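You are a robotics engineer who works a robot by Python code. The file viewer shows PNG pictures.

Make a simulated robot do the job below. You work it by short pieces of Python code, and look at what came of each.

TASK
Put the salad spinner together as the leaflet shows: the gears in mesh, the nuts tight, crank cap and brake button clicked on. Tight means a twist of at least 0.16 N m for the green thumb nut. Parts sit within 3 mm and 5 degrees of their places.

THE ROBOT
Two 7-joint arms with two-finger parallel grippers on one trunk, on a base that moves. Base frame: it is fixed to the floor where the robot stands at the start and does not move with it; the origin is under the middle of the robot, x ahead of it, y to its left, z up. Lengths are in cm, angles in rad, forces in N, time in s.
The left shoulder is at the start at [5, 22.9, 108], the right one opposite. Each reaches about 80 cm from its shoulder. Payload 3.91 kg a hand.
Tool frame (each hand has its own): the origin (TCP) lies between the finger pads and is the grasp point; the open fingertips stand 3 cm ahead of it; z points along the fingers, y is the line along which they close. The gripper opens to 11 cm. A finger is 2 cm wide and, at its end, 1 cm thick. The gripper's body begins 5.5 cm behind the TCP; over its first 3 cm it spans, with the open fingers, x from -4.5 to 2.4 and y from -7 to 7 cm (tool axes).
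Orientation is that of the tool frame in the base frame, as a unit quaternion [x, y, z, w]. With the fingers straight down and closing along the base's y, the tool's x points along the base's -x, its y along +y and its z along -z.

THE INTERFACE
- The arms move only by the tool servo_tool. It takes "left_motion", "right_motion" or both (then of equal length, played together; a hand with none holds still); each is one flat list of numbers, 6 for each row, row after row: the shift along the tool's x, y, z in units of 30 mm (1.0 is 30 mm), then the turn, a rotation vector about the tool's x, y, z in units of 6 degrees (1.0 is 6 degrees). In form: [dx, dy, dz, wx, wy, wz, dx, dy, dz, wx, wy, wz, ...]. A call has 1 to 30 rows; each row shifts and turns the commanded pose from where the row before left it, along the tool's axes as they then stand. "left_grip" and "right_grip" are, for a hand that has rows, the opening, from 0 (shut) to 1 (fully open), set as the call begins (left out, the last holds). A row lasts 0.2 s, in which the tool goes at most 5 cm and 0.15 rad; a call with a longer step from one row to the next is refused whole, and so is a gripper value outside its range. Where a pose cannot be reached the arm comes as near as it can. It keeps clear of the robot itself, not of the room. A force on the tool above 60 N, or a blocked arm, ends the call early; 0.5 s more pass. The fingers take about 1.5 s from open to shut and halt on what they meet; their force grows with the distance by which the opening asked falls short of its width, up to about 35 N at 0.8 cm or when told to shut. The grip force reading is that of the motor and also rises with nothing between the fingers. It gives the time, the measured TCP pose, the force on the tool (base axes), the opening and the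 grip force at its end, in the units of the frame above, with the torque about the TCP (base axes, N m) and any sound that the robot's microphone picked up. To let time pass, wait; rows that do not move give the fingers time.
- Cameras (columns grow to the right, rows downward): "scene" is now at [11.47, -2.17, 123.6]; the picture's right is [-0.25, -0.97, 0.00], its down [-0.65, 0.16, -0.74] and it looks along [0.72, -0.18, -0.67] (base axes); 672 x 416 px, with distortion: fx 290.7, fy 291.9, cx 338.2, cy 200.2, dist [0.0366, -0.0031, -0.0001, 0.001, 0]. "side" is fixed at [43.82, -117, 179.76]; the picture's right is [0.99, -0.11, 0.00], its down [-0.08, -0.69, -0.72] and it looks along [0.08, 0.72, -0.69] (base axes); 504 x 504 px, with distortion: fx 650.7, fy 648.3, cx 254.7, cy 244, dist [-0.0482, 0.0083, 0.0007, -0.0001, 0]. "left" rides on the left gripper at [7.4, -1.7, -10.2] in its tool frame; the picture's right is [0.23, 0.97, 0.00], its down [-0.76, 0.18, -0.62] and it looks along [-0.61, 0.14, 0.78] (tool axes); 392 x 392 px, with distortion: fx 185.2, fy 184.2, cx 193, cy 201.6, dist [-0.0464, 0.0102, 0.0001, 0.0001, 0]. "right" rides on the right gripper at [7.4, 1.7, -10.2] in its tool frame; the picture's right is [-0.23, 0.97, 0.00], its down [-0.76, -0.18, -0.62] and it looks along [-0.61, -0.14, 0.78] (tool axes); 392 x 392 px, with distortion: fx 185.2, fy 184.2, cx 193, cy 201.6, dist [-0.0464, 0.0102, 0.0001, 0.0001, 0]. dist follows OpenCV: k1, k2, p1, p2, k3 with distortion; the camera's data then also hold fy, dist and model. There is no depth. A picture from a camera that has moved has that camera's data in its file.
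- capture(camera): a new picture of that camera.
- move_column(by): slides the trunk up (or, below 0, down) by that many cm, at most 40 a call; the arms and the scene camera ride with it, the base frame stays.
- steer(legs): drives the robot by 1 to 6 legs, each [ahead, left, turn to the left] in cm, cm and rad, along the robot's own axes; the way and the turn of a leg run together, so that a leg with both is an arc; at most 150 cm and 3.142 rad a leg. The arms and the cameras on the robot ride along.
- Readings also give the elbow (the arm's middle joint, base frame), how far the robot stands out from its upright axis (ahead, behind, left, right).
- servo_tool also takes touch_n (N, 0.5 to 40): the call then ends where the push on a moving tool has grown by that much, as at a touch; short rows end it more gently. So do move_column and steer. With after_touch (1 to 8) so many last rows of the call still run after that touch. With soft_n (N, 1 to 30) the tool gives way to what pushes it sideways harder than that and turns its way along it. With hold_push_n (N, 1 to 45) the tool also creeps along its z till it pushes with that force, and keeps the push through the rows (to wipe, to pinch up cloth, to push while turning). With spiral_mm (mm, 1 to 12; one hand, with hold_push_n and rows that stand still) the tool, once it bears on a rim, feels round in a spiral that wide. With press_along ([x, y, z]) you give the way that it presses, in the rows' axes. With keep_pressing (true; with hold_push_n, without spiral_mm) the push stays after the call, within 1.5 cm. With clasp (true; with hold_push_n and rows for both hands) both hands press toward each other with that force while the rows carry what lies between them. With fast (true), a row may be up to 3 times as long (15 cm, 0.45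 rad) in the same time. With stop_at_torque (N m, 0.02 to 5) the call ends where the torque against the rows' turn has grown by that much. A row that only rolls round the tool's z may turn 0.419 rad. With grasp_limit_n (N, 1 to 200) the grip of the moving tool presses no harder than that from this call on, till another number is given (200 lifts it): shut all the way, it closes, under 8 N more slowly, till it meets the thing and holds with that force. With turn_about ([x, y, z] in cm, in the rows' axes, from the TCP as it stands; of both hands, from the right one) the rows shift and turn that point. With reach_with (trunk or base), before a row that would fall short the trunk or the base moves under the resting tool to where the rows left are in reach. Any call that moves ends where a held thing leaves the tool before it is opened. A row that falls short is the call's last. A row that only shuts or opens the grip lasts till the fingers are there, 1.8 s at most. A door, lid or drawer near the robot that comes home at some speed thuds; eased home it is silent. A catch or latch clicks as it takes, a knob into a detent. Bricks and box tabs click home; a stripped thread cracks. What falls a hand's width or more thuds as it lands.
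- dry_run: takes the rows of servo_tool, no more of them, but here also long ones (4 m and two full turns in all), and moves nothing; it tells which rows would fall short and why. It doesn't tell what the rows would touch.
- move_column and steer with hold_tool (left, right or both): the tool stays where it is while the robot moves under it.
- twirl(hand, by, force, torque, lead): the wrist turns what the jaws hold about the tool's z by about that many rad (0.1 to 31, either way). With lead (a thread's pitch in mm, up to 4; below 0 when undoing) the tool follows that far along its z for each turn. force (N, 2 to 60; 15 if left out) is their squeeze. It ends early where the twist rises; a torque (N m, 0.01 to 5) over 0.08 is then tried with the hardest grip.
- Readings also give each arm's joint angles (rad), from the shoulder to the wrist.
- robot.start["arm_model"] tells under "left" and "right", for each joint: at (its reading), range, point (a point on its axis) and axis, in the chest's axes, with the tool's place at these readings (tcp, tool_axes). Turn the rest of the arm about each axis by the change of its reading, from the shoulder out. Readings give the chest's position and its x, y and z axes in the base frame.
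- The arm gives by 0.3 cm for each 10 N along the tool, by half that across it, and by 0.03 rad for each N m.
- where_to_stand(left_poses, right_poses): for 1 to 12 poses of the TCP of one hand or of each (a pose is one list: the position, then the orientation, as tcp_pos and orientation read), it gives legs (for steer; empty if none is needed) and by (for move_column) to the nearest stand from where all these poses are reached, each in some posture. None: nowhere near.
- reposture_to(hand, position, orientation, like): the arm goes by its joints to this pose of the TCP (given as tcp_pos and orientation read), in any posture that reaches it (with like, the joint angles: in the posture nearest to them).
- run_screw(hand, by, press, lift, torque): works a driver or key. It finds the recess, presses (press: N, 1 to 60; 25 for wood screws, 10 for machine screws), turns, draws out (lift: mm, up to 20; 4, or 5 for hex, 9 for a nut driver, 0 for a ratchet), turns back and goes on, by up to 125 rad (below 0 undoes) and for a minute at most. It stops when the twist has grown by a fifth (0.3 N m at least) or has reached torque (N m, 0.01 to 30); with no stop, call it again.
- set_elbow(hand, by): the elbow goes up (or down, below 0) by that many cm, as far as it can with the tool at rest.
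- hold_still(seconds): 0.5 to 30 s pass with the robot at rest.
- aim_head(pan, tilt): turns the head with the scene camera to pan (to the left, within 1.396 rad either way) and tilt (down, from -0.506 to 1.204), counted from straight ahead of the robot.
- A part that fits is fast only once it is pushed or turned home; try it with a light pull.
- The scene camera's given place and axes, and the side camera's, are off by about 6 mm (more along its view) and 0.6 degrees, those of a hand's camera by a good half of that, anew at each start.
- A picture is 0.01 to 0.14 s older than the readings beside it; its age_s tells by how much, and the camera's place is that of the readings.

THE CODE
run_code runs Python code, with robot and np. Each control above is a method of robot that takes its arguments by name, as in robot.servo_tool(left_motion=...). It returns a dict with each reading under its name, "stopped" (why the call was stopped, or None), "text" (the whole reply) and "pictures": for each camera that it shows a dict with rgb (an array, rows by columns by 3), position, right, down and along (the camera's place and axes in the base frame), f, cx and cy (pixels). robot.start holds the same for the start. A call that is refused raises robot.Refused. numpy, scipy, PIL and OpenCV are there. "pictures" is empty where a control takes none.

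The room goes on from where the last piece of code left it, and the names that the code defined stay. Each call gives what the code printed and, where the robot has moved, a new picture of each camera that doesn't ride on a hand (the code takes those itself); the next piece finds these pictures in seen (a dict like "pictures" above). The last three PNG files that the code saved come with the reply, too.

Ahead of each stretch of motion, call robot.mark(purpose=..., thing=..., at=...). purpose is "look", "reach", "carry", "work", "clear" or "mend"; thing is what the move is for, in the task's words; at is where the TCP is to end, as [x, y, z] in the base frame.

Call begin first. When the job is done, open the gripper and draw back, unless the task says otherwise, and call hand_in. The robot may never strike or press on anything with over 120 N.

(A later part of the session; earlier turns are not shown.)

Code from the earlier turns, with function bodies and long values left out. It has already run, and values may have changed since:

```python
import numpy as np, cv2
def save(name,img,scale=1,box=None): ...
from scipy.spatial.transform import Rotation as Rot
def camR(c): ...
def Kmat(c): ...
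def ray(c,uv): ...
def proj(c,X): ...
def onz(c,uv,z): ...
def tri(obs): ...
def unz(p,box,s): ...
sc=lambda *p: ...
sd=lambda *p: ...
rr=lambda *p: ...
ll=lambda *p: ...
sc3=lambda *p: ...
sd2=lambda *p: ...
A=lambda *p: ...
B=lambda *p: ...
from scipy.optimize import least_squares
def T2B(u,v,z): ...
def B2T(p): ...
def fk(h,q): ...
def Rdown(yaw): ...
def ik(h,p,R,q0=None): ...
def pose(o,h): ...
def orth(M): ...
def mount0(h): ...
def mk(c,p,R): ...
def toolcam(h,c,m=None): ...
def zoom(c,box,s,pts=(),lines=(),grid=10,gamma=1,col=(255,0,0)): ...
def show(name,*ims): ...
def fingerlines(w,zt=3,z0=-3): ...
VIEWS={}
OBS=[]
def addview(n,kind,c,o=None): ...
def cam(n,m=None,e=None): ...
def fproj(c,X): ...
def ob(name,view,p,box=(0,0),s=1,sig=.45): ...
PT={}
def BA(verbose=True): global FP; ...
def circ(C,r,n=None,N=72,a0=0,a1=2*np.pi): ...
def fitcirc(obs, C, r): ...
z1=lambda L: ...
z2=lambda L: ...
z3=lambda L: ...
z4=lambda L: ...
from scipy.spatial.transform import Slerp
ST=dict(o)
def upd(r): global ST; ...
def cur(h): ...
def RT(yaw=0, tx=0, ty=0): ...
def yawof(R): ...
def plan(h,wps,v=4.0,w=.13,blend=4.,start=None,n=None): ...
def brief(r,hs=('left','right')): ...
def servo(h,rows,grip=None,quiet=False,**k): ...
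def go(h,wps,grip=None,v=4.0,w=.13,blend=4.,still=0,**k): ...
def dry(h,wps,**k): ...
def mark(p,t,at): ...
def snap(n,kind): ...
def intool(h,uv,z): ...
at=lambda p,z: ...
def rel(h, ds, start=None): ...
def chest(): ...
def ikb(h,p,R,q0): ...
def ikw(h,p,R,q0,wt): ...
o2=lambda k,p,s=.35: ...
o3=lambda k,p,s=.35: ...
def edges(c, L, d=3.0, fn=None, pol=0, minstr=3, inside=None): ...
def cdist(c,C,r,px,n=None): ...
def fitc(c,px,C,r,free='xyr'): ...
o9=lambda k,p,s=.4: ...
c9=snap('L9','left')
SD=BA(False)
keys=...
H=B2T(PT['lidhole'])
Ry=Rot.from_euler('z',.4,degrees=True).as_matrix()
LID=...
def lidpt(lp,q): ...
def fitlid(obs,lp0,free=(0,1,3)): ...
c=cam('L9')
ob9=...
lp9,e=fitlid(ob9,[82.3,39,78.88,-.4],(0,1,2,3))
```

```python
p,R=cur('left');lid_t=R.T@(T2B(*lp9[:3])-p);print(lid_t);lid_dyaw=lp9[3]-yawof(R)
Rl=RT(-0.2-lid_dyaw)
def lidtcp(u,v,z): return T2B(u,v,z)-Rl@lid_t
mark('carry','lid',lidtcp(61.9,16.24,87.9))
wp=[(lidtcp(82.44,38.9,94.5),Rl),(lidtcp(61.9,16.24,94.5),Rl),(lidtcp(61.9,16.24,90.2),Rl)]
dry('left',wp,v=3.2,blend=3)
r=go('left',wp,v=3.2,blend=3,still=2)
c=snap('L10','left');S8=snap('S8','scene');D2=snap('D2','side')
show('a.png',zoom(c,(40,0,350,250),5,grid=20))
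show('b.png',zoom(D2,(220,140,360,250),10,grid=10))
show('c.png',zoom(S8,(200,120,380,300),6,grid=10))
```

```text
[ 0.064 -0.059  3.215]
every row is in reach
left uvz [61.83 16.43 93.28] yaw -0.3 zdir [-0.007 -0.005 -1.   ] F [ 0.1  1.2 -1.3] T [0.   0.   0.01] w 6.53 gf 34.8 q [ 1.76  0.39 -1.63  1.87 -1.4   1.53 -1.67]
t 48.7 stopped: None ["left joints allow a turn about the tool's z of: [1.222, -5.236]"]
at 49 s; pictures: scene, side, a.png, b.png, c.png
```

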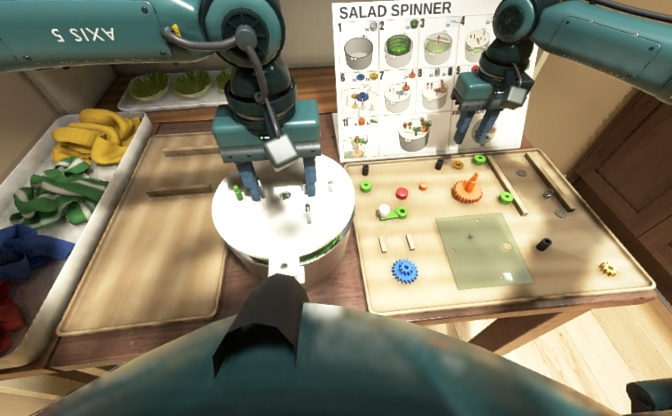

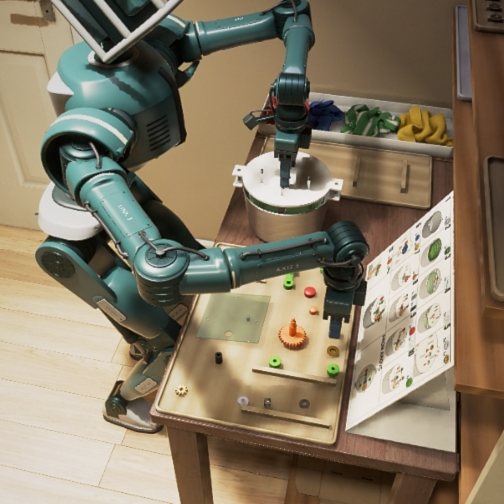

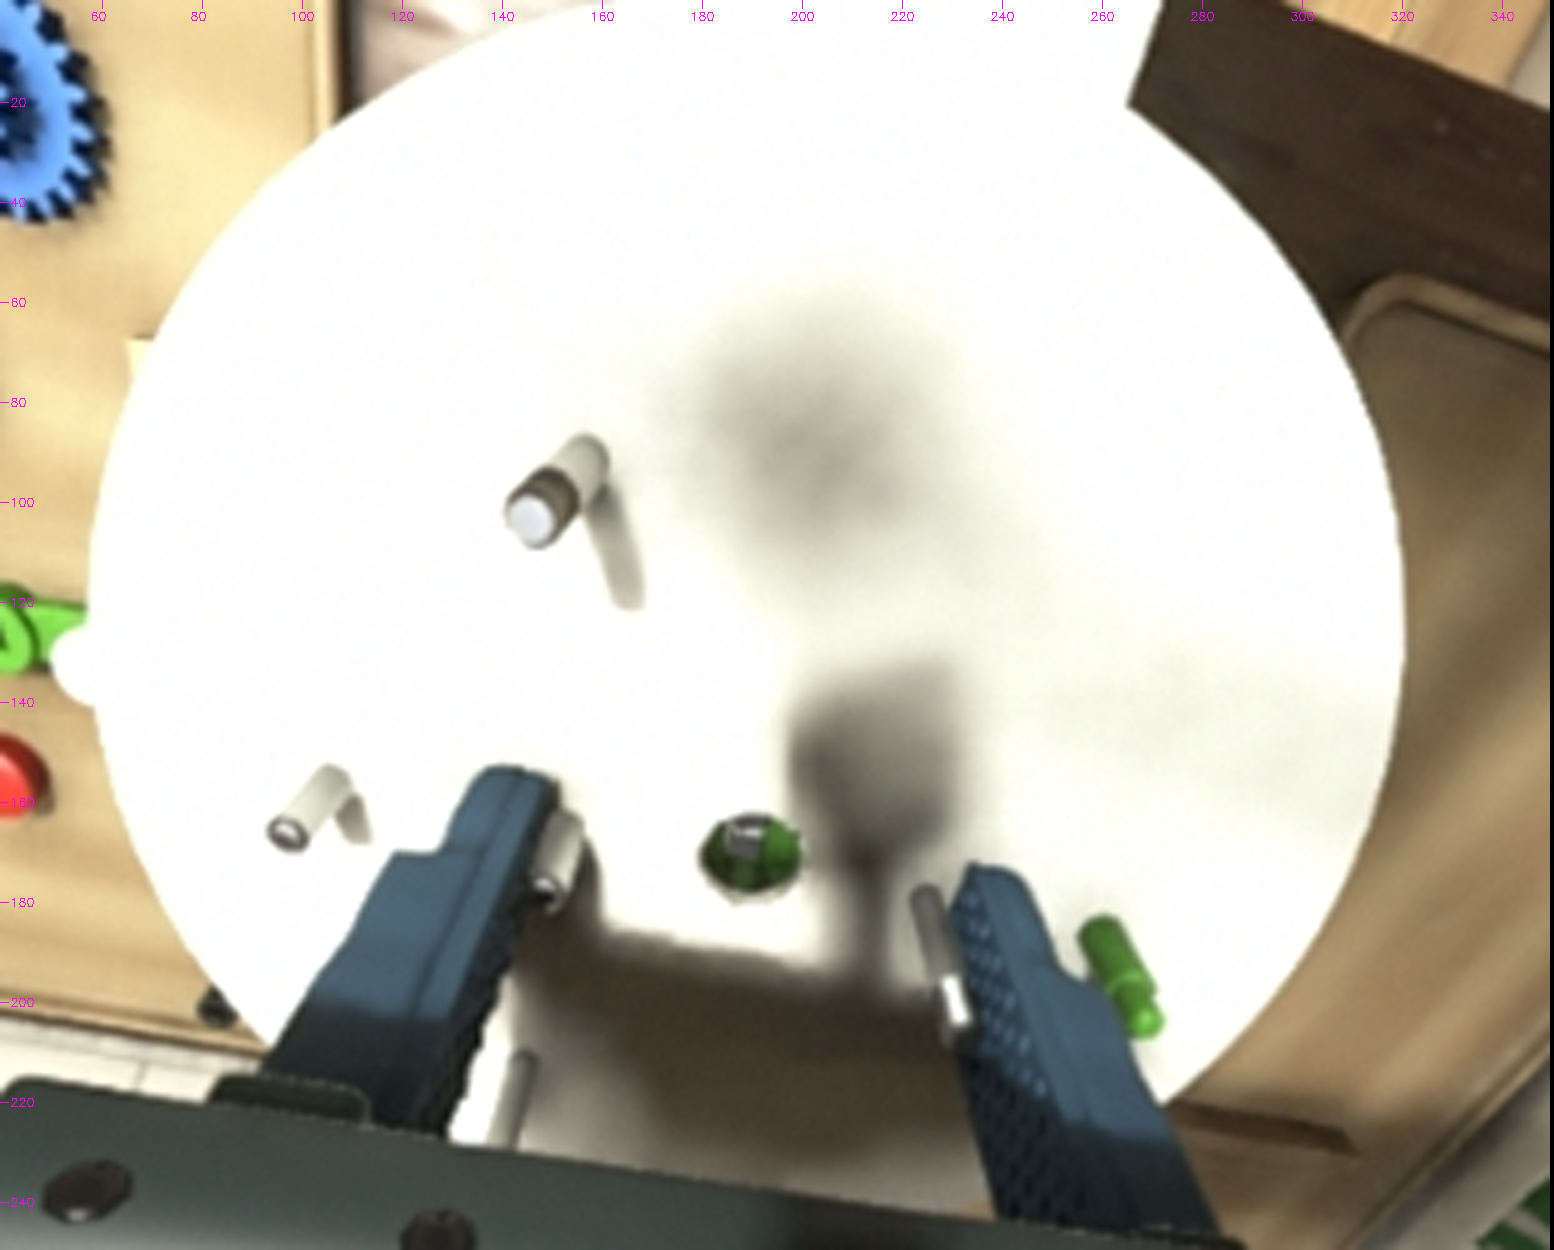

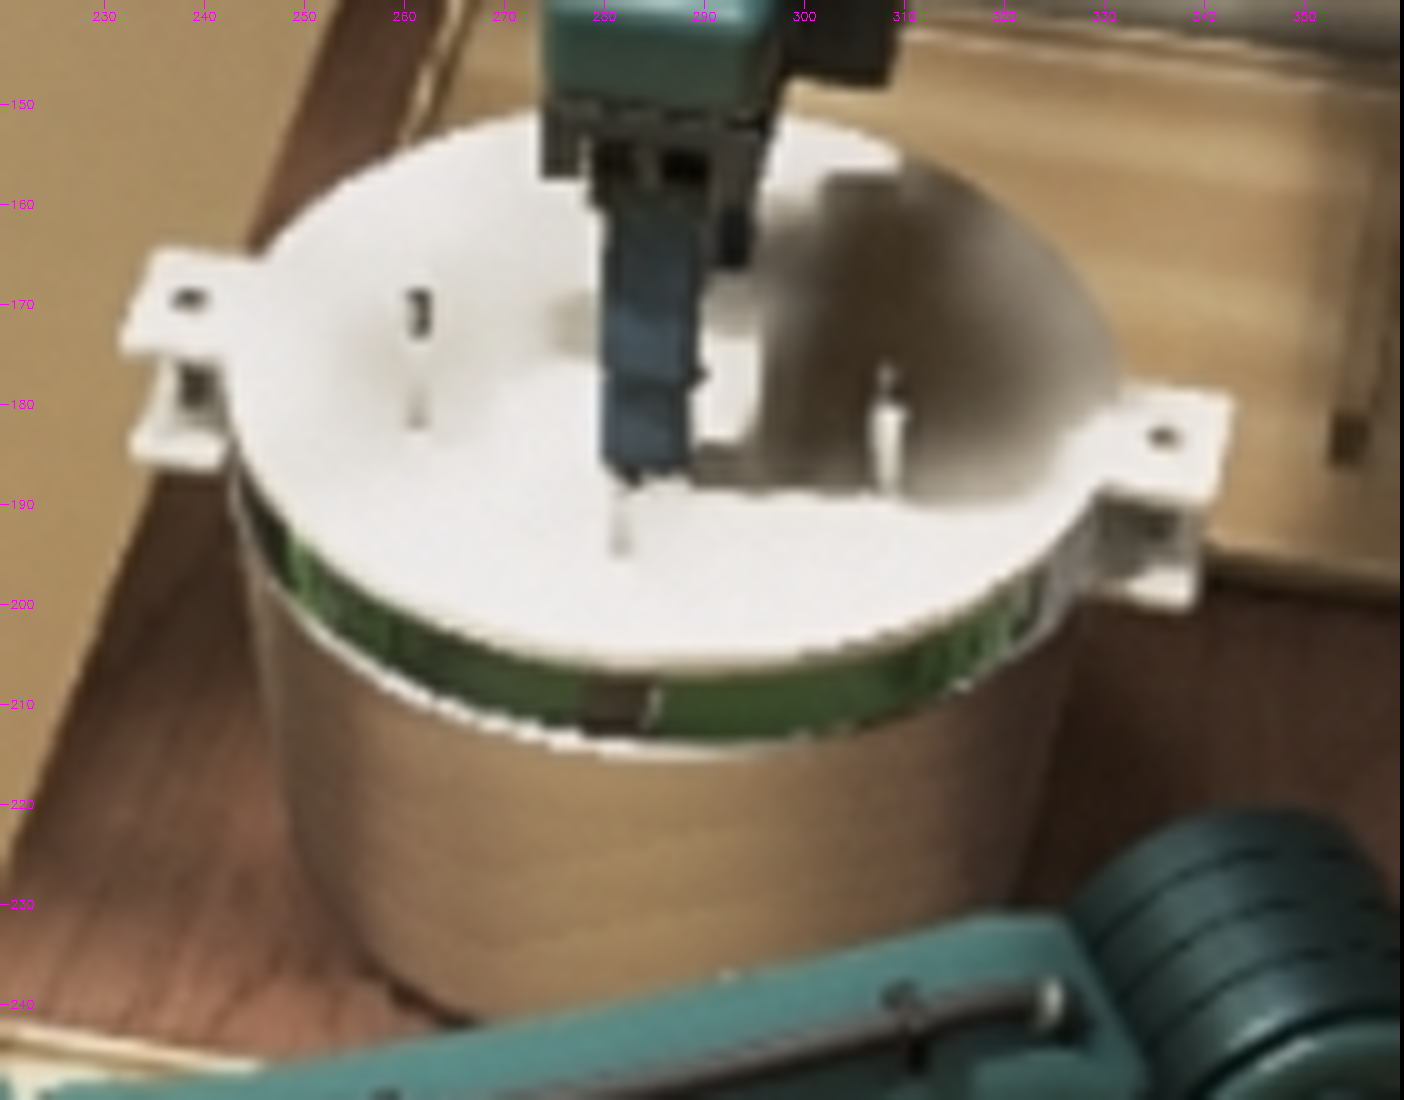

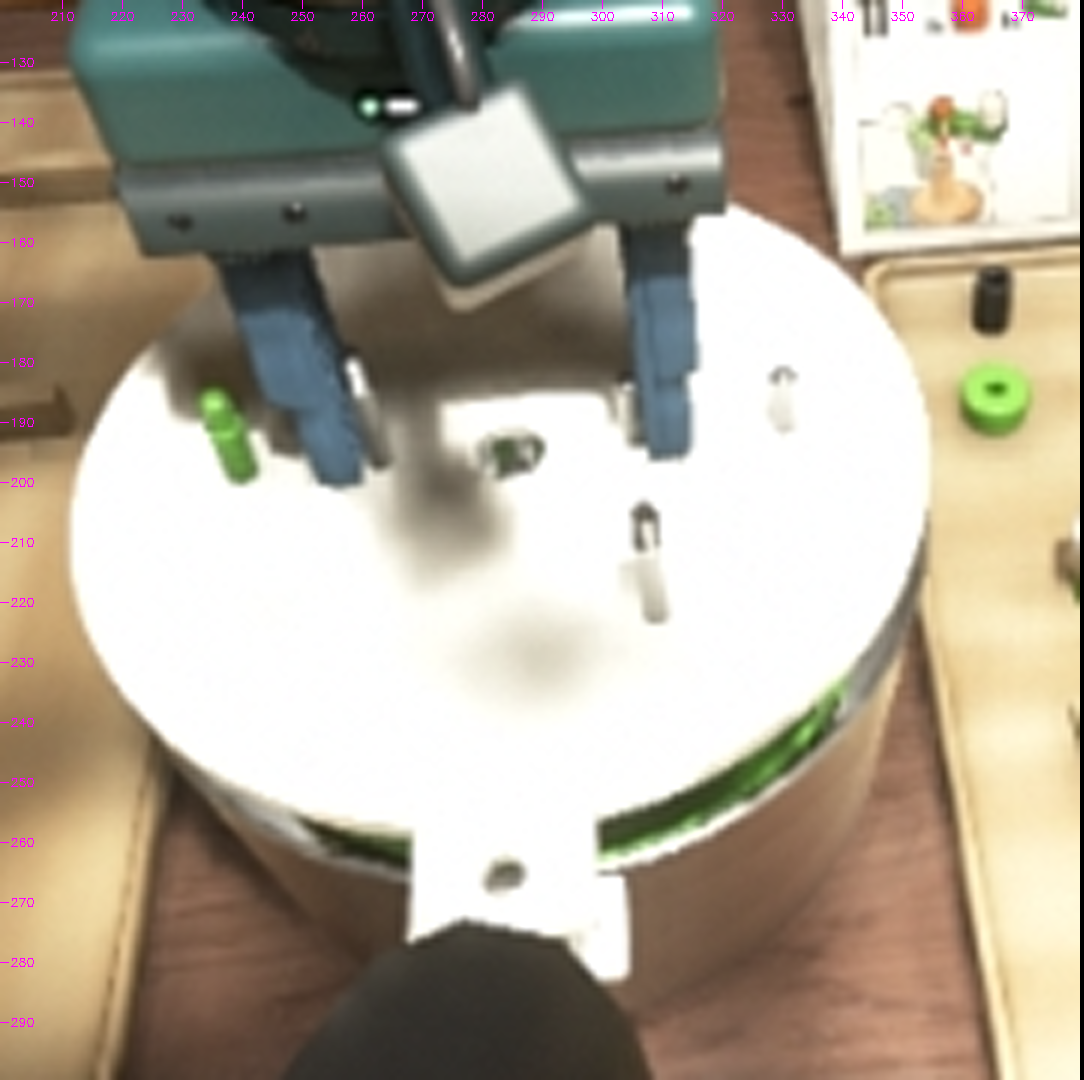

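```python
# relative camera motion from pictures alone against the readings
def pnp(v,names=None):
    b=[(PT[k],uv) for k,vv,uv,s in OBS if vv==v and k in PT and (names is None or k in names)]
    X=np.array([a for a,_ in b]);uv=np.array([a for _,a in b])
    f=lambda e:np.r_[(fproj(cam(v,None,e),X)-uv).ravel()/.25,e[3:]/.0015]
    s=least_squares(f,np.zeros(6));return B2T(s.x[:3]),s.x[3:],len(b)
for v in VIEWS:
    if VIEWS[v]['kind'] in('left','right') and sum(vv==v for _,vv,_,_ in OBS)>3: print(v,B2T(VIEWS[v]['p']).round(2),*pnp(v),'given cam - mine',B2T(VIEWS[v]['c']['position']-cam(v,np.zeros(6),np.zeros(6))['position']).round(2))
c=cam('L10');p,R=cur('left')
print('lid centre now',B2T(p+R@lid_t))
show('a.png',zoom(c,(175,156,205,186),20,grid=5))
for z in (89.2,89.3): print(B2T(onz(c,(189,166.6),z)))
print('from chest model',B2T(chest()[0]+chest()[1]@fk('left',ST['left_joint angles'])[0]))
```

```text
L0 [ 39.57  13.31 110.12] [-0.086  0.003  0.168] [0.001 0.002 0.   ] 11 given cam - mine [-0.22  0.03  0.03]
R0 [ 46.59 -30.48 106.67] [-0.072 -0.022  0.076] [ 0.001 -0.    -0.002] 15 given cam - mine [-0.03 -0.28  0.01]
L1 [ 64.7   13.52 110.12] [-0.06   0.039  0.04 ] [-0.002 -0.003  0.001] 17 given cam - mine [-0.03 -0.04 -0.07]
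R1 [ 57.69 -30.3  106.69] [-0.028 -0.011  0.009] [-0.001 -0.001  0.001] 18 given cam - mine [ 0.16 -0.13 -0.13]
L2 [68.64 38.72 91.04] [0.    0.029 0.051] [ 0.001 -0.     0.001] 7 given cam - mine [ 0.06  0.12 -0.09]
L5 [61.97 24.42 89.86] [ 0.016 -0.085 -0.044] [-0.    -0.    -0.001] 9 given cam - mine [-0.09  0.06  0.04]
L7 [82.24 39.07 86.41] [ 0.06  -0.018  0.058] [0.    0.001 0.   ] 15 given cam - mine [ 0.14 -0.16  0.03]
R2 [ 58.88 -30.51  90.01] [0.069 0.016 0.03 ] [-0.    -0.001 -0.   ] 16 given cam - mine [ 0.18 -0.   -0.13]
R3 [ 58.99 -30.38  85.02] [ 0.002 -0.034 -0.021] [ 0.     0.001 -0.   ] 13 given cam - mine [ 0.06 -0.1  -0.07]
R8 [61.83 16.11 94.86] [-0.042  0.037  0.043] [0.002 0.    0.001] 4 given cam - mine [-0.11 -0.04 -0.13]
R9 [ 77.54 -19.25  87.  ] [-0.058  0.069 -0.088] [-0.001  0.001 -0.   ] 8 given cam - mine [-0.01 -0.02 -0.11]
L8 [82.5  38.93 82.17] [-0.06  -0.002 -0.041] [-0.    -0.    -0.001] 10 given cam - mine [ 0.03  0.09 -0.14]
lid centre now [61.74  16.355 90.065]
[61.741 16.315 89.2  ]
[61.69  16.305 89.3  ]
from chest model [61.839 16.44  93.298]
at 49 s; pictures: a.png
```

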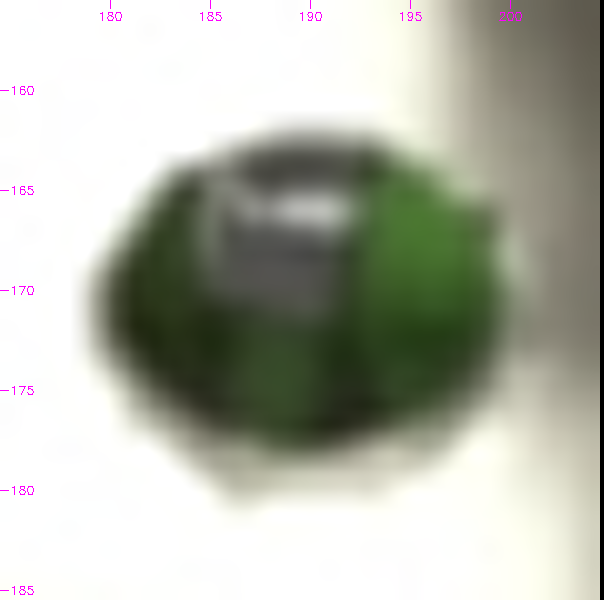

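```python
c=cam('L10');p,R=cur('left')
print('spindle in this view',B2T(onz(c,(188.3,168.7),89.3)),'lid centre',B2T(p+R@lid_t))
S7=cam('S7');S8=cam('S8');D2=cam('D2')
def shift(a,b,box):
    x0,y0,x1,y1=box;g=lambda c:cv2.cvtColor(c['rgb'],cv2.COLOR_RGB2GRAY)[y0:y1,x0:x1].astype(np.float32)
    W=np.eye(2,3,dtype=np.float32);_,W=cv2.findTransformECC(g(a),g(b),W,cv2.MOTION_TRANSLATION,(3,100,1e-6),None,1);return W[:,2]
print('S7->S8',shift(S7,S8,(358,160,440,290)),shift(S7,S8,(60,290,200,340)))
show('a.png',zoom(S7,(262,250,312,290),14,grid=5,gamma=2),zoom(S8,(262,250,312,290),14,grid=5,gamma=2))
show('b.png',zoom(cam('D0'),(228,160,252,192),16,grid=5,gamma=1.5),zoom(D2,(228,160,252,192),16,grid=5,gamma=1.5),zoom(cam('D0'),(324,174,348,206),16,grid=5,gamma=1.5),zoom(D2,(324,174,348,206),16,grid=5,gamma=1.5))
```

```text
spindle in this view [61.898 16.289 89.3  ] lid centre [61.74  16.355 90.065]
S7->S8 [ 0.102 -0.25 ] [-0.332 -0.127]
at 49 s; pictures: a.png, b.png
```

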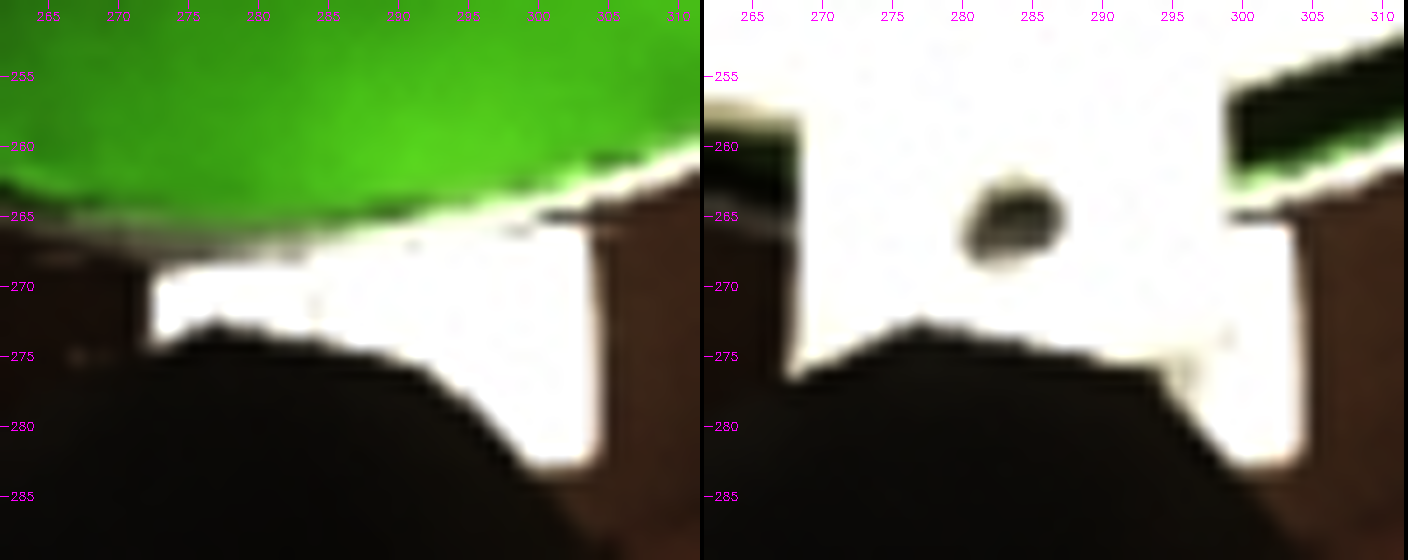

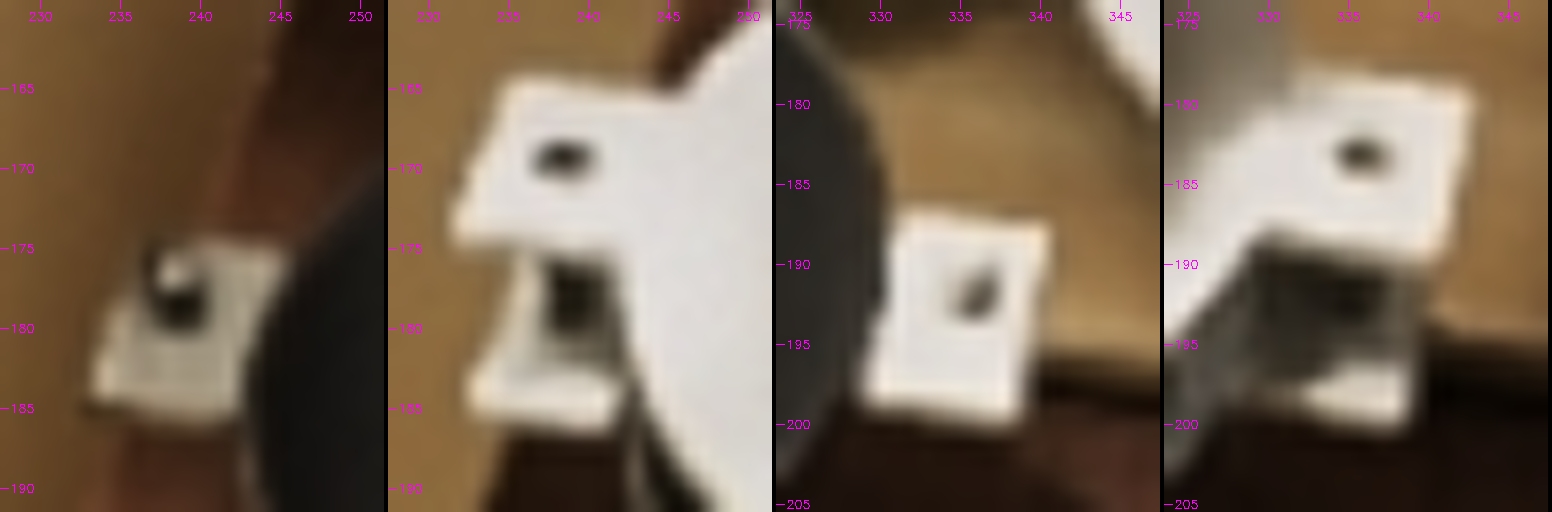

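```python
print('lid lug',B2T(onz(S8,(283.85,268),90.12)),'hole',B2T(onz(S8,(283.6,265.4),90.12)),'bowl lug',B2T(onz(S8,(288.05,270),87.5)))
print('lid centre hole',B2T(onz(S8,(284.9,195.0),90.07)),'spindle S7',B2T(onz(S8,(286.0,197.5),89.3)),'far pin',B2T(onz(S8,(287.0,152.6),88.25)))
print(shift(cam('D0'),D2,(300,90,450,135)),shift(cam('D0'),D2,(160,330,280,420)),shift(cam('D0'),D2,(240,205,270,238)))
for n,a,b in(('N',(238.4,169.4),(238.8,178.4)),('F',(335.8,183.2),(335.7,192.4))): print(n,B2T(onz(D2,a,90.07)),B2T(onz(D2,b,87.7)))
obs=[(S8,k,uv) for k,uv in dict(lugN=(283.6,265.4),hole=(284.9,195.1),postNtip=(307.0,204.2),pinOtip=(330.2,182.5),braketip=(235.2,186.3),postN=(308.8,221.6),brake=(239.9,198.2)).items()]
print(fitlid(obs,[61.8,16.3,90.07,0]))
```

```text
lid lug [50.318 16.435 90.12 ] hole [50.656 16.466 90.12 ] bowl lug [51.336 16.286 87.5  ]
lid centre hole [61.672 16.351 90.07 ] spindle S7 [61.851 16.302 89.3  ] far pin [72.817 16.264 88.25 ]
[0.037 0.1  ] [-0.074  0.161] [0.022 0.125]
N [50.568 16.591 90.07 ] [50.68  16.339 87.7  ]
F [72.699 16.255 90.07 ] [72.914 15.984 87.7  ]
(array([61.759, 16.379, 90.07 , -0.403]), array([[ 0.147, -0.378],
       [-0.196, -0.543],
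       [-0.323,  0.821],
       [-0.237, -0.189],
       [ 0.139,  0.122],
       [ 0.197,  0.68 ],
       [ 0.219, -0.043]]))
at 49 s; pictures: none, as the robot has not moved
```

```python
def mixR(Ra,Rb,t): return Slerp([0,1],Rot.from_matrix([Ra,Rb]))(t).as_matrix()
p,R=cur('left')
Rt=Rot.from_rotvec([0,0,np.radians(.3)]).as_matrix()@mixR(R,RT(yawof(R)),.7)
rows=np.vstack([plan('left',[(p+T2B(.14,-.11,-1.1),Rt)],v=.5),np.tile([0,0,.1/3,0,0,0],(15,1))])
r=servo('left',rows,touch_n=4)
p,R=cur('left');print('lid top',B2T(p+R@lid_t))
c=snap('L11','left');S9=snap('S9','scene');D3=snap('D3','side')
show('b.png',zoom(D3,(220,150,360,240),10,grid=10))
show('c.png',zoom(S9,(200,160,380,300),6,grid=10),zoom(c,(170,150,210,200),12,grid=5))
```

```text
left uvz [61.9  16.4  92.11] yaw -0.2 zdir [ 0.001  0.006 -1.   ] F [-0.6  0.6 -0.9] T [-0.01  0.06  0.01] w 6.53 gf 35.0 q [ 1.74  0.38 -1.64  1.87 -1.43  1.52 -1.66]
t 51.0 stopped: stopped in row 9 (left hand): the force on the tool changed by as much as was asked; the commanded pose now lies on the row's line, as far along as the tool got ["left joints allow a turn about the tool's z of: [1.222, -5.236]", "stopped in row 9 (left hand): the force on the tool changed by as much as was asked; the commanded pose now lies on the row's line, as far along as the tool got"]
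lid top [61.84  16.363 88.894]
at 51 s; pictures: scene, side, b.png, c.png
```

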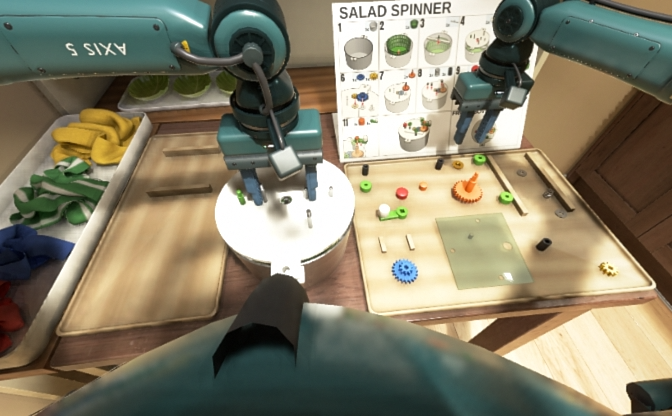

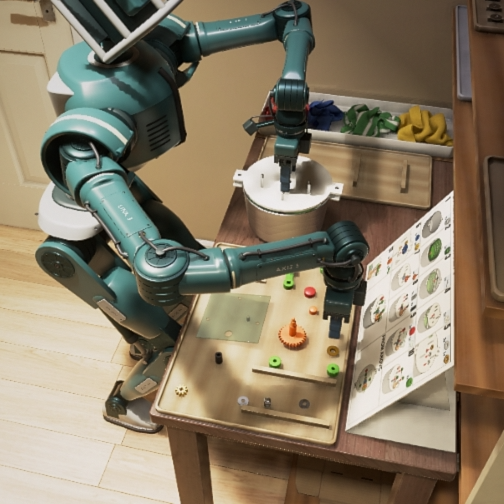

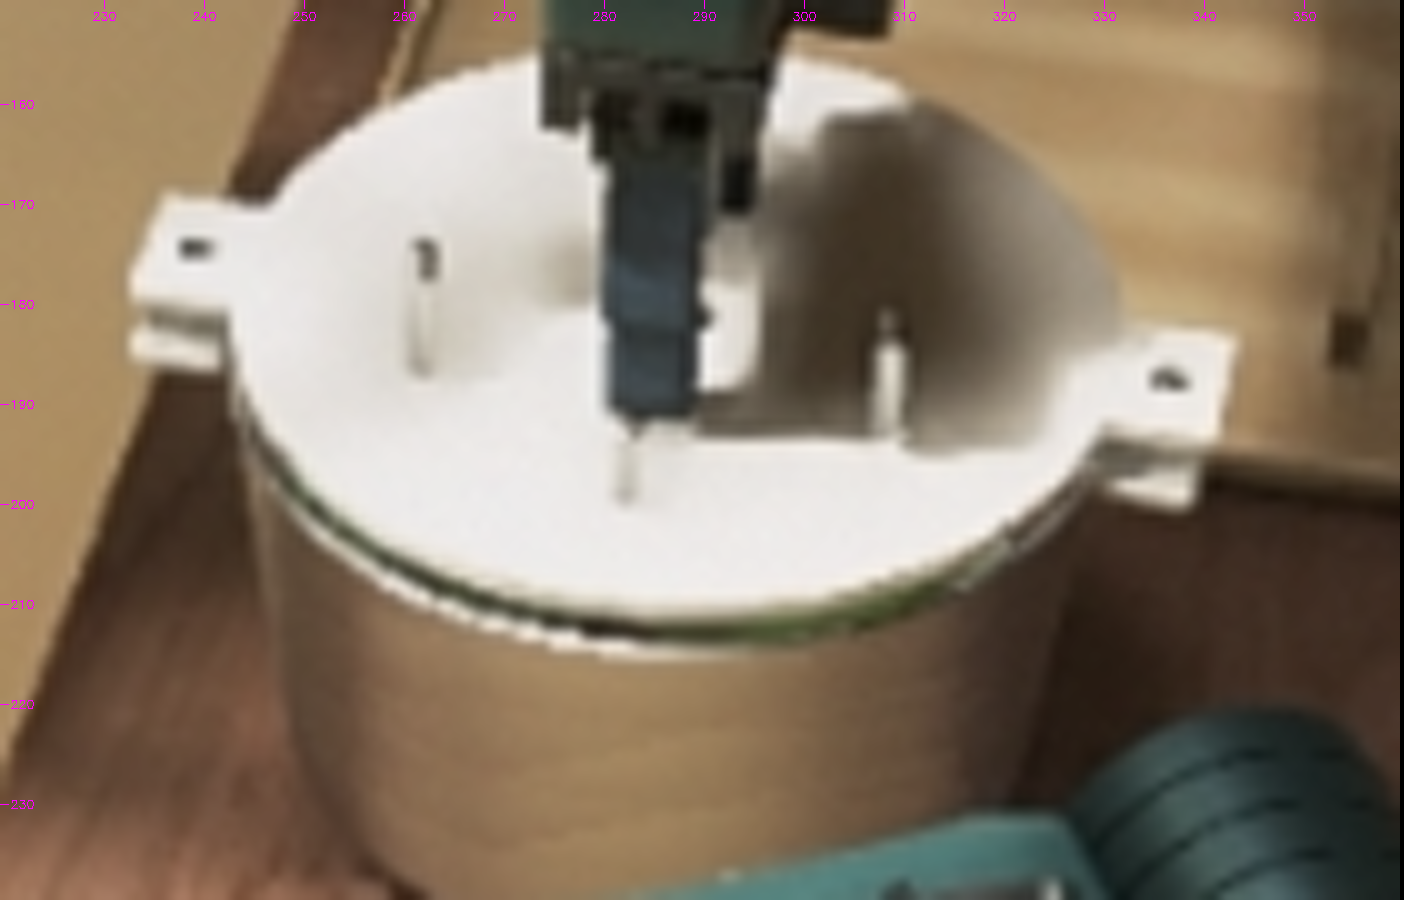

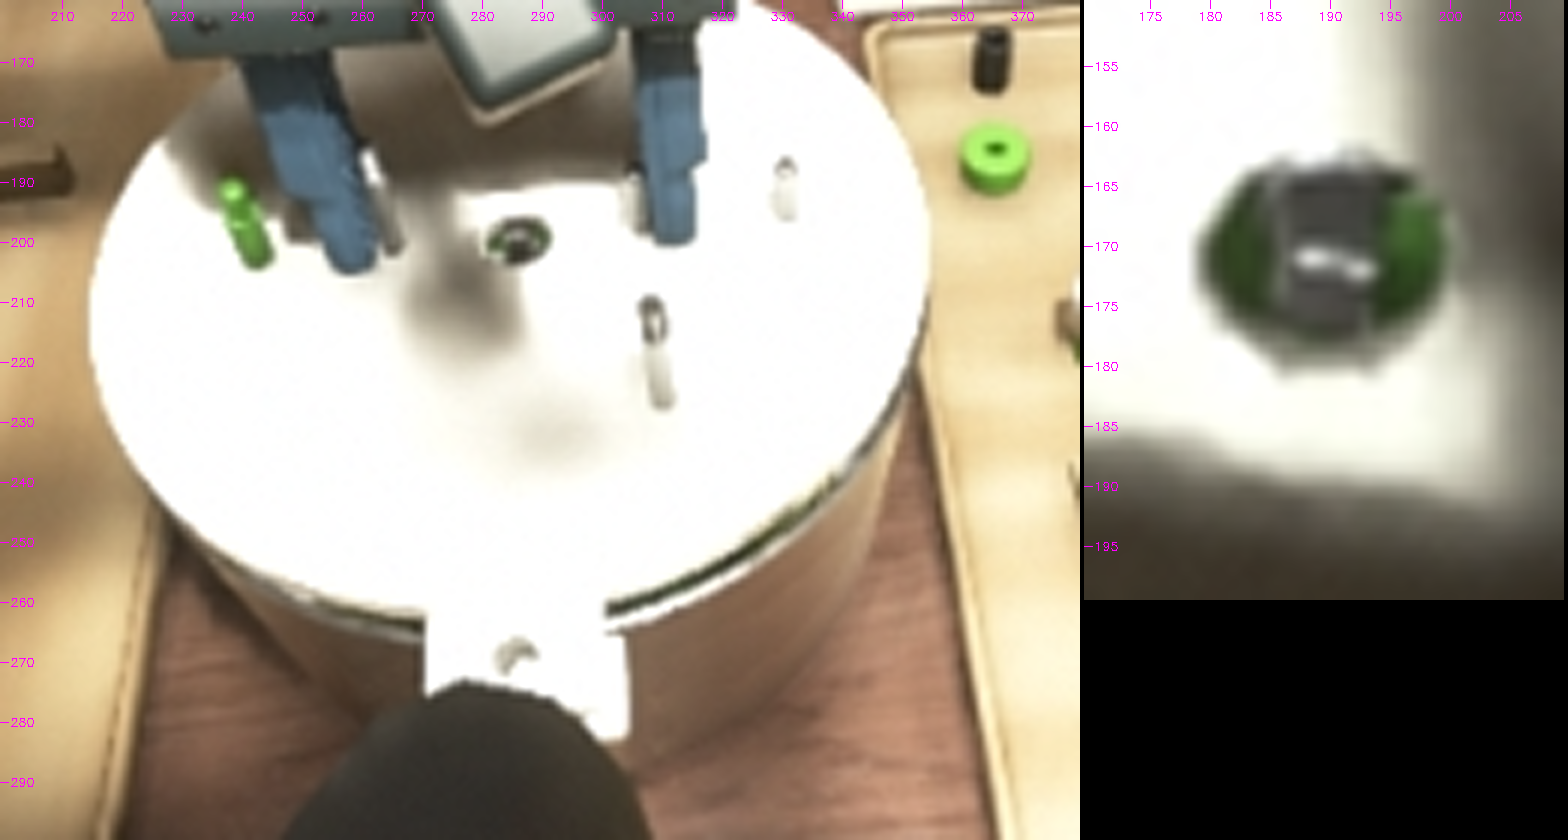

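```python
c=cam('L11');p,R=cur('left');S9=cam('S9')
print('spindle in this view',B2T(onz(c,(189.6,173.9),89.3)),'lid centre',B2T(p+R@lid_t))
print(shift(S7,S9,(358,160,440,290)),shift(S8,S9,(358,160,440,290)))
print('lid lug',B2T(onz(S8,(285.65,268),88.9)),'hole',B2T(onz(S8,(285.6,269.4),88.9)),'centre',B2T(onz(S8,(286.1,199.8),88.9)))
for n,a,b in(('N',(239.1,174.3),(238.8,178.4)),('F',(336.4,187.5),(335.7,192.4))): print(n,B2T(onz(D2,a,88.9)),B2T(onz(D2,b,87.7)))
show('a.png',zoom(S9,(262,250,312,290),14,grid=5,gamma=3),zoom(S9,(274,188,298,210),22,grid=5,gamma=1))
print(shift(D2,cam('D3'),(250,218,300,238)),shift(D2,cam('D3'),(300,90,450,135)))
```

```text
spindle in this view [61.803 16.374 89.3  ] lid centre [61.84  16.363 88.894]
[ 0.075 -0.266] [-0.038 -0.04 ]
lid lug [50.924 16.394 88.9  ] hole [50.739 16.4   88.9  ] centre [61.754 16.343 88.9  ]
N [50.771 16.333 88.9  ] [50.68  16.339 87.7  ]
F [72.935 16.245 88.9  ] [72.914 15.984 87.7  ]
[-0.002  0.119] [-0.092  0.061]
at 51 s; pictures: a.png
```

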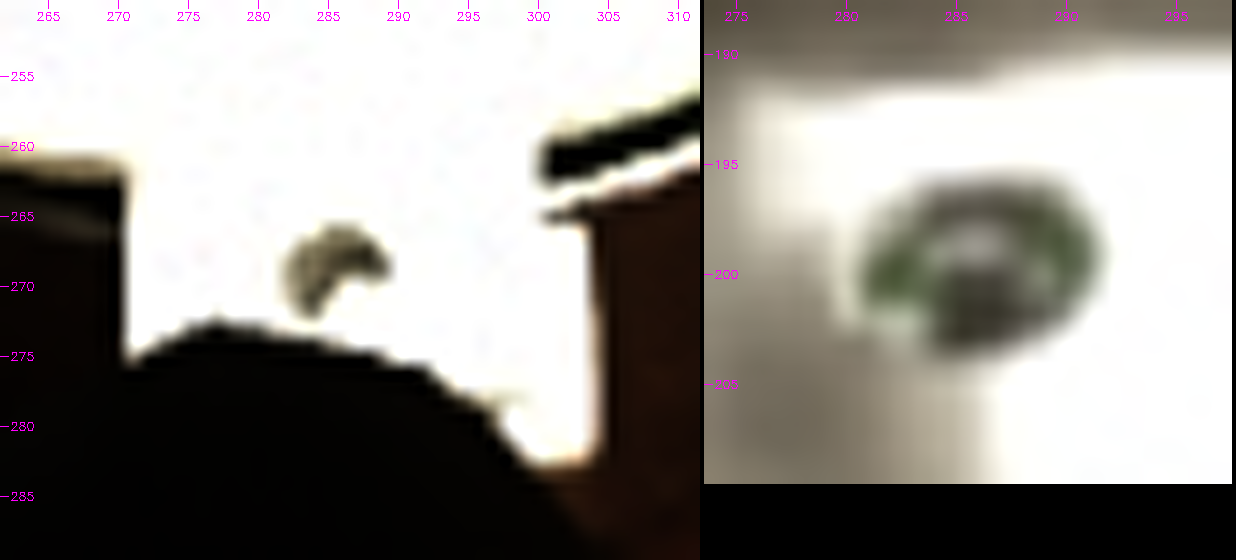

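```python
p,R=cur('left')
Rt=Rot.from_rotvec([0,0,np.radians(.3)]).as_matrix()@mixR(R,RT(yawof(R)),.4)
rows=np.vstack([plan('left',[(p+T2B(.0,-.06,0.0),Rt)],n=2),np.tile([0,0,.1/3,0,0,0],(14,1))])
r=servo('left',rows,touch_n=8)
p,R=cur('left');print('lid top',B2T(p+R@lid_t))
c=snap('L12','left');S10=snap('S10','scene');D4=snap('D4','side')
show('b.png',zoom(D4,(220,150,360,240),10,grid=10))
show('c.png',zoom(S10,(200,160,380,300),6,grid=10),zoom(c,(170,150,210,200),12,grid=5))
```

```text
left uvz [61.92 16.24 92.16] yaw 0.5 zdir [ 0.003  0.007 -1.   ] F [-2.8  0.3  0.5] T [ 0.02 -0.   -0.01] w 6.53 gf 34.9 q [ 1.74  0.38 -1.64  1.87 -1.43  1.52 -1.66]
t 52.9 stopped: stopped in row 7 (left hand): the force on the tool changed by as much as was asked; the commanded pose now lies on the row's line, as far along as the tool got ["left joints allow a turn about the tool's z of: [1.222, -5.236]", "stopped in row 7 (left hand): the force on the tool changed by as much as was asked; the commanded pose now lies on the row's line, as far along as the tool got"]
lid top [61.869 16.202 88.944]
at 53 s; pictures: scene, side, b.png, c.png
```

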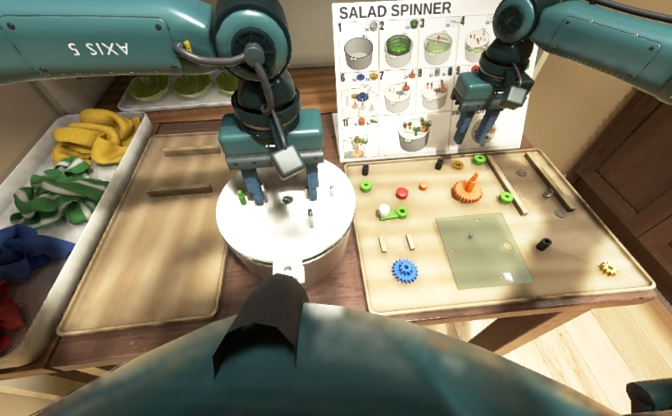

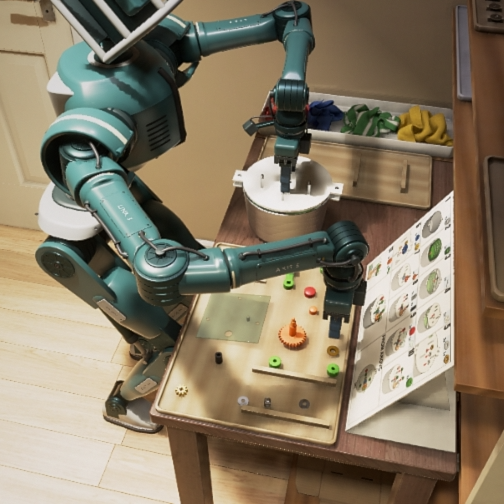

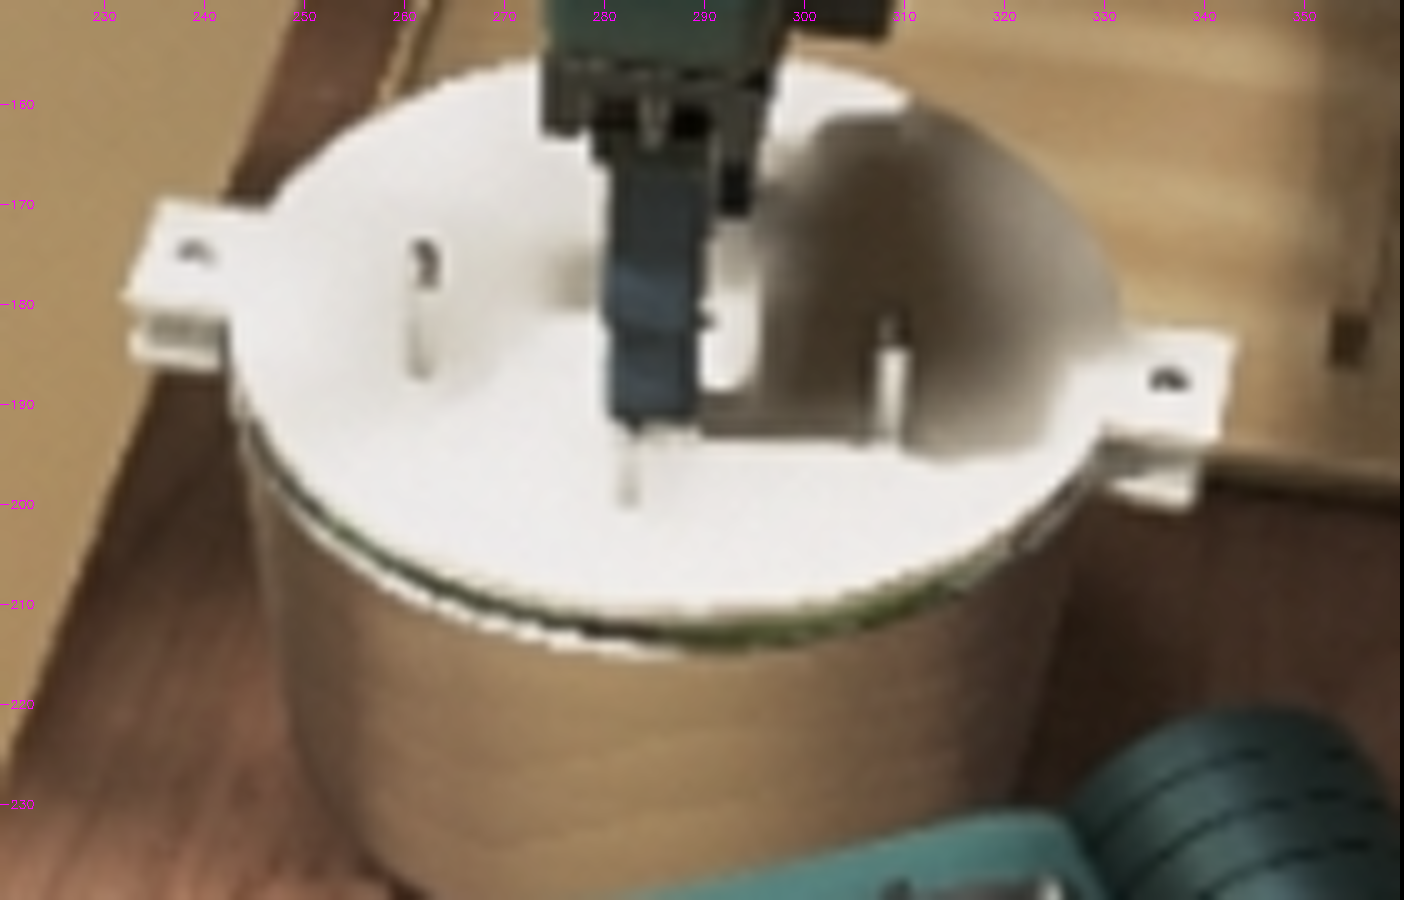

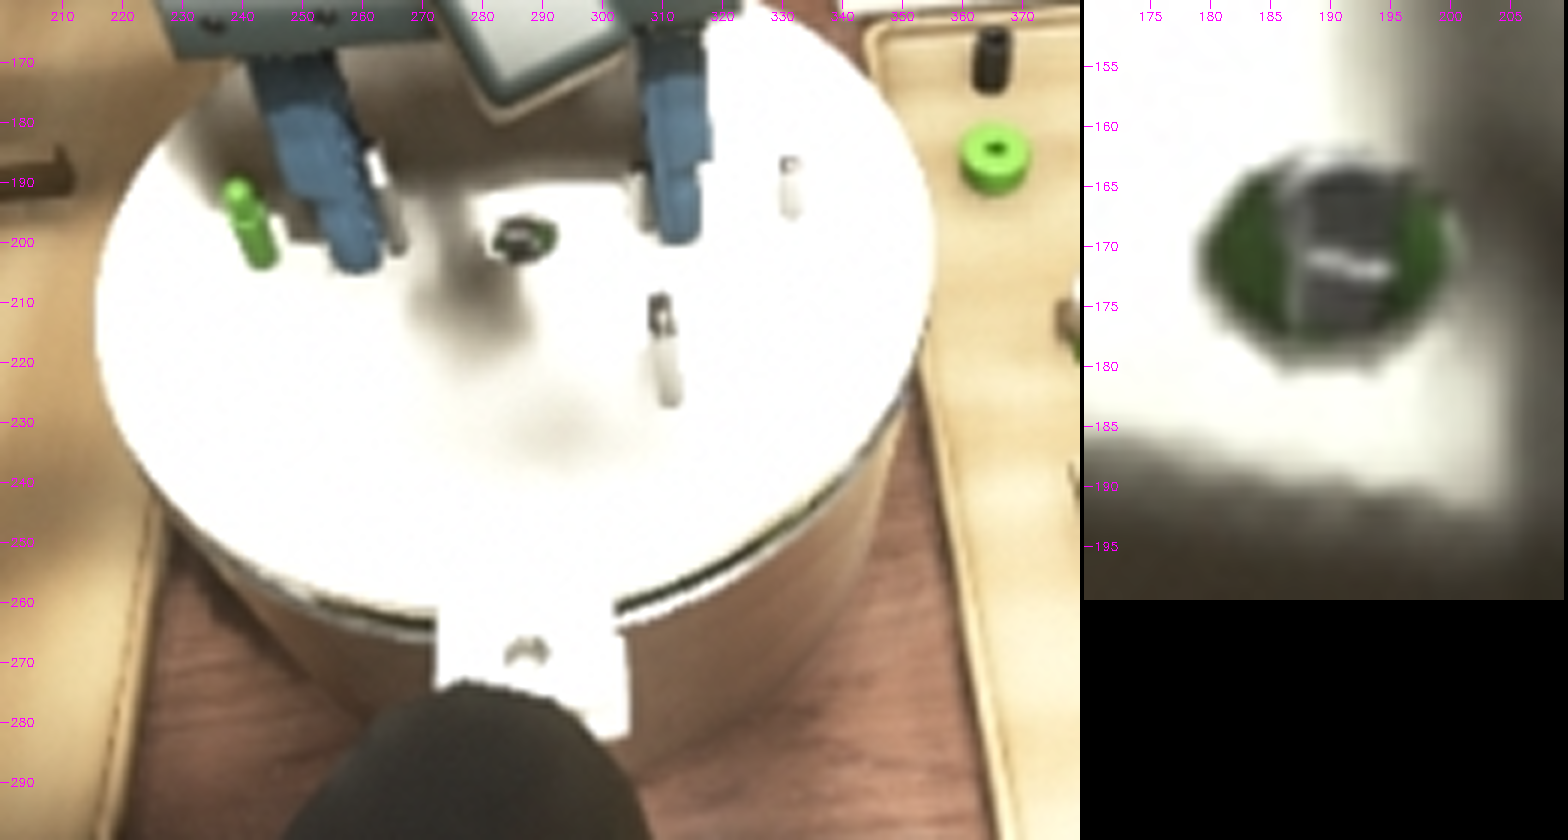

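```python
r=servo('left',rel('left',[(-.05,.02,0),(-.04,.02,0)]))
r=servo('left',np.zeros((10,6)),hold_push_n=8,spiral_mm=2)
p,R=cur('left');print('lid top',B2T(p+R@lid_t))
c=snap('L13','left');S11=snap('S11','scene');D5=snap('D5','side')
show('b.png',zoom(D5,(220,150,360,240),10,grid=10))
show('c.png',zoom(S11,(200,160,380,300),6,grid=10),zoom(c,(170,150,210,200),12,grid=5))
```

```text
left uvz [62.   16.35 92.22] yaw 0.5 zdir [ 0.001  0.004 -1.   ] F [-0.7 -0.2 -0.1] T [ 0.01 -0.02 -0.05] w 6.53 gf 34.3 q [ 1.74  0.38 -1.64  1.87 -1.43  1.52 -1.66]
t 53.4 stopped: None ["left joints allow a turn about the tool's z of: [1.222, -5.236]"]
left uvz [61.78 16.31 91.25] yaw 0.3 zdir [ 0.  0. -1.] F [-0.5  1.3 -0.5] T [ 0.03 -0.09  0.05] w 6.53 gf 34.6 q [ 1.72  0.38 -1.65  1.88 -1.45  1.5  -1.66]
t 55.8 stopped: stopped in row 10 (left hand): it sank and bears again, or is held from two sides; the commanded pose is now the measured one ["left joints allow a turn about the tool's z of: [1.222, -4.712]", 'the left tool went since the first touch: [0.01, 0.01, -0.84]', 'stopped in row 10 (left hand): it sank and bears again, or is held from two sides; the commanded pose is now the measured one']
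lid top [61.72  16.251 88.035]
at 56 s; pictures: scene, side, b.png, c.png
```

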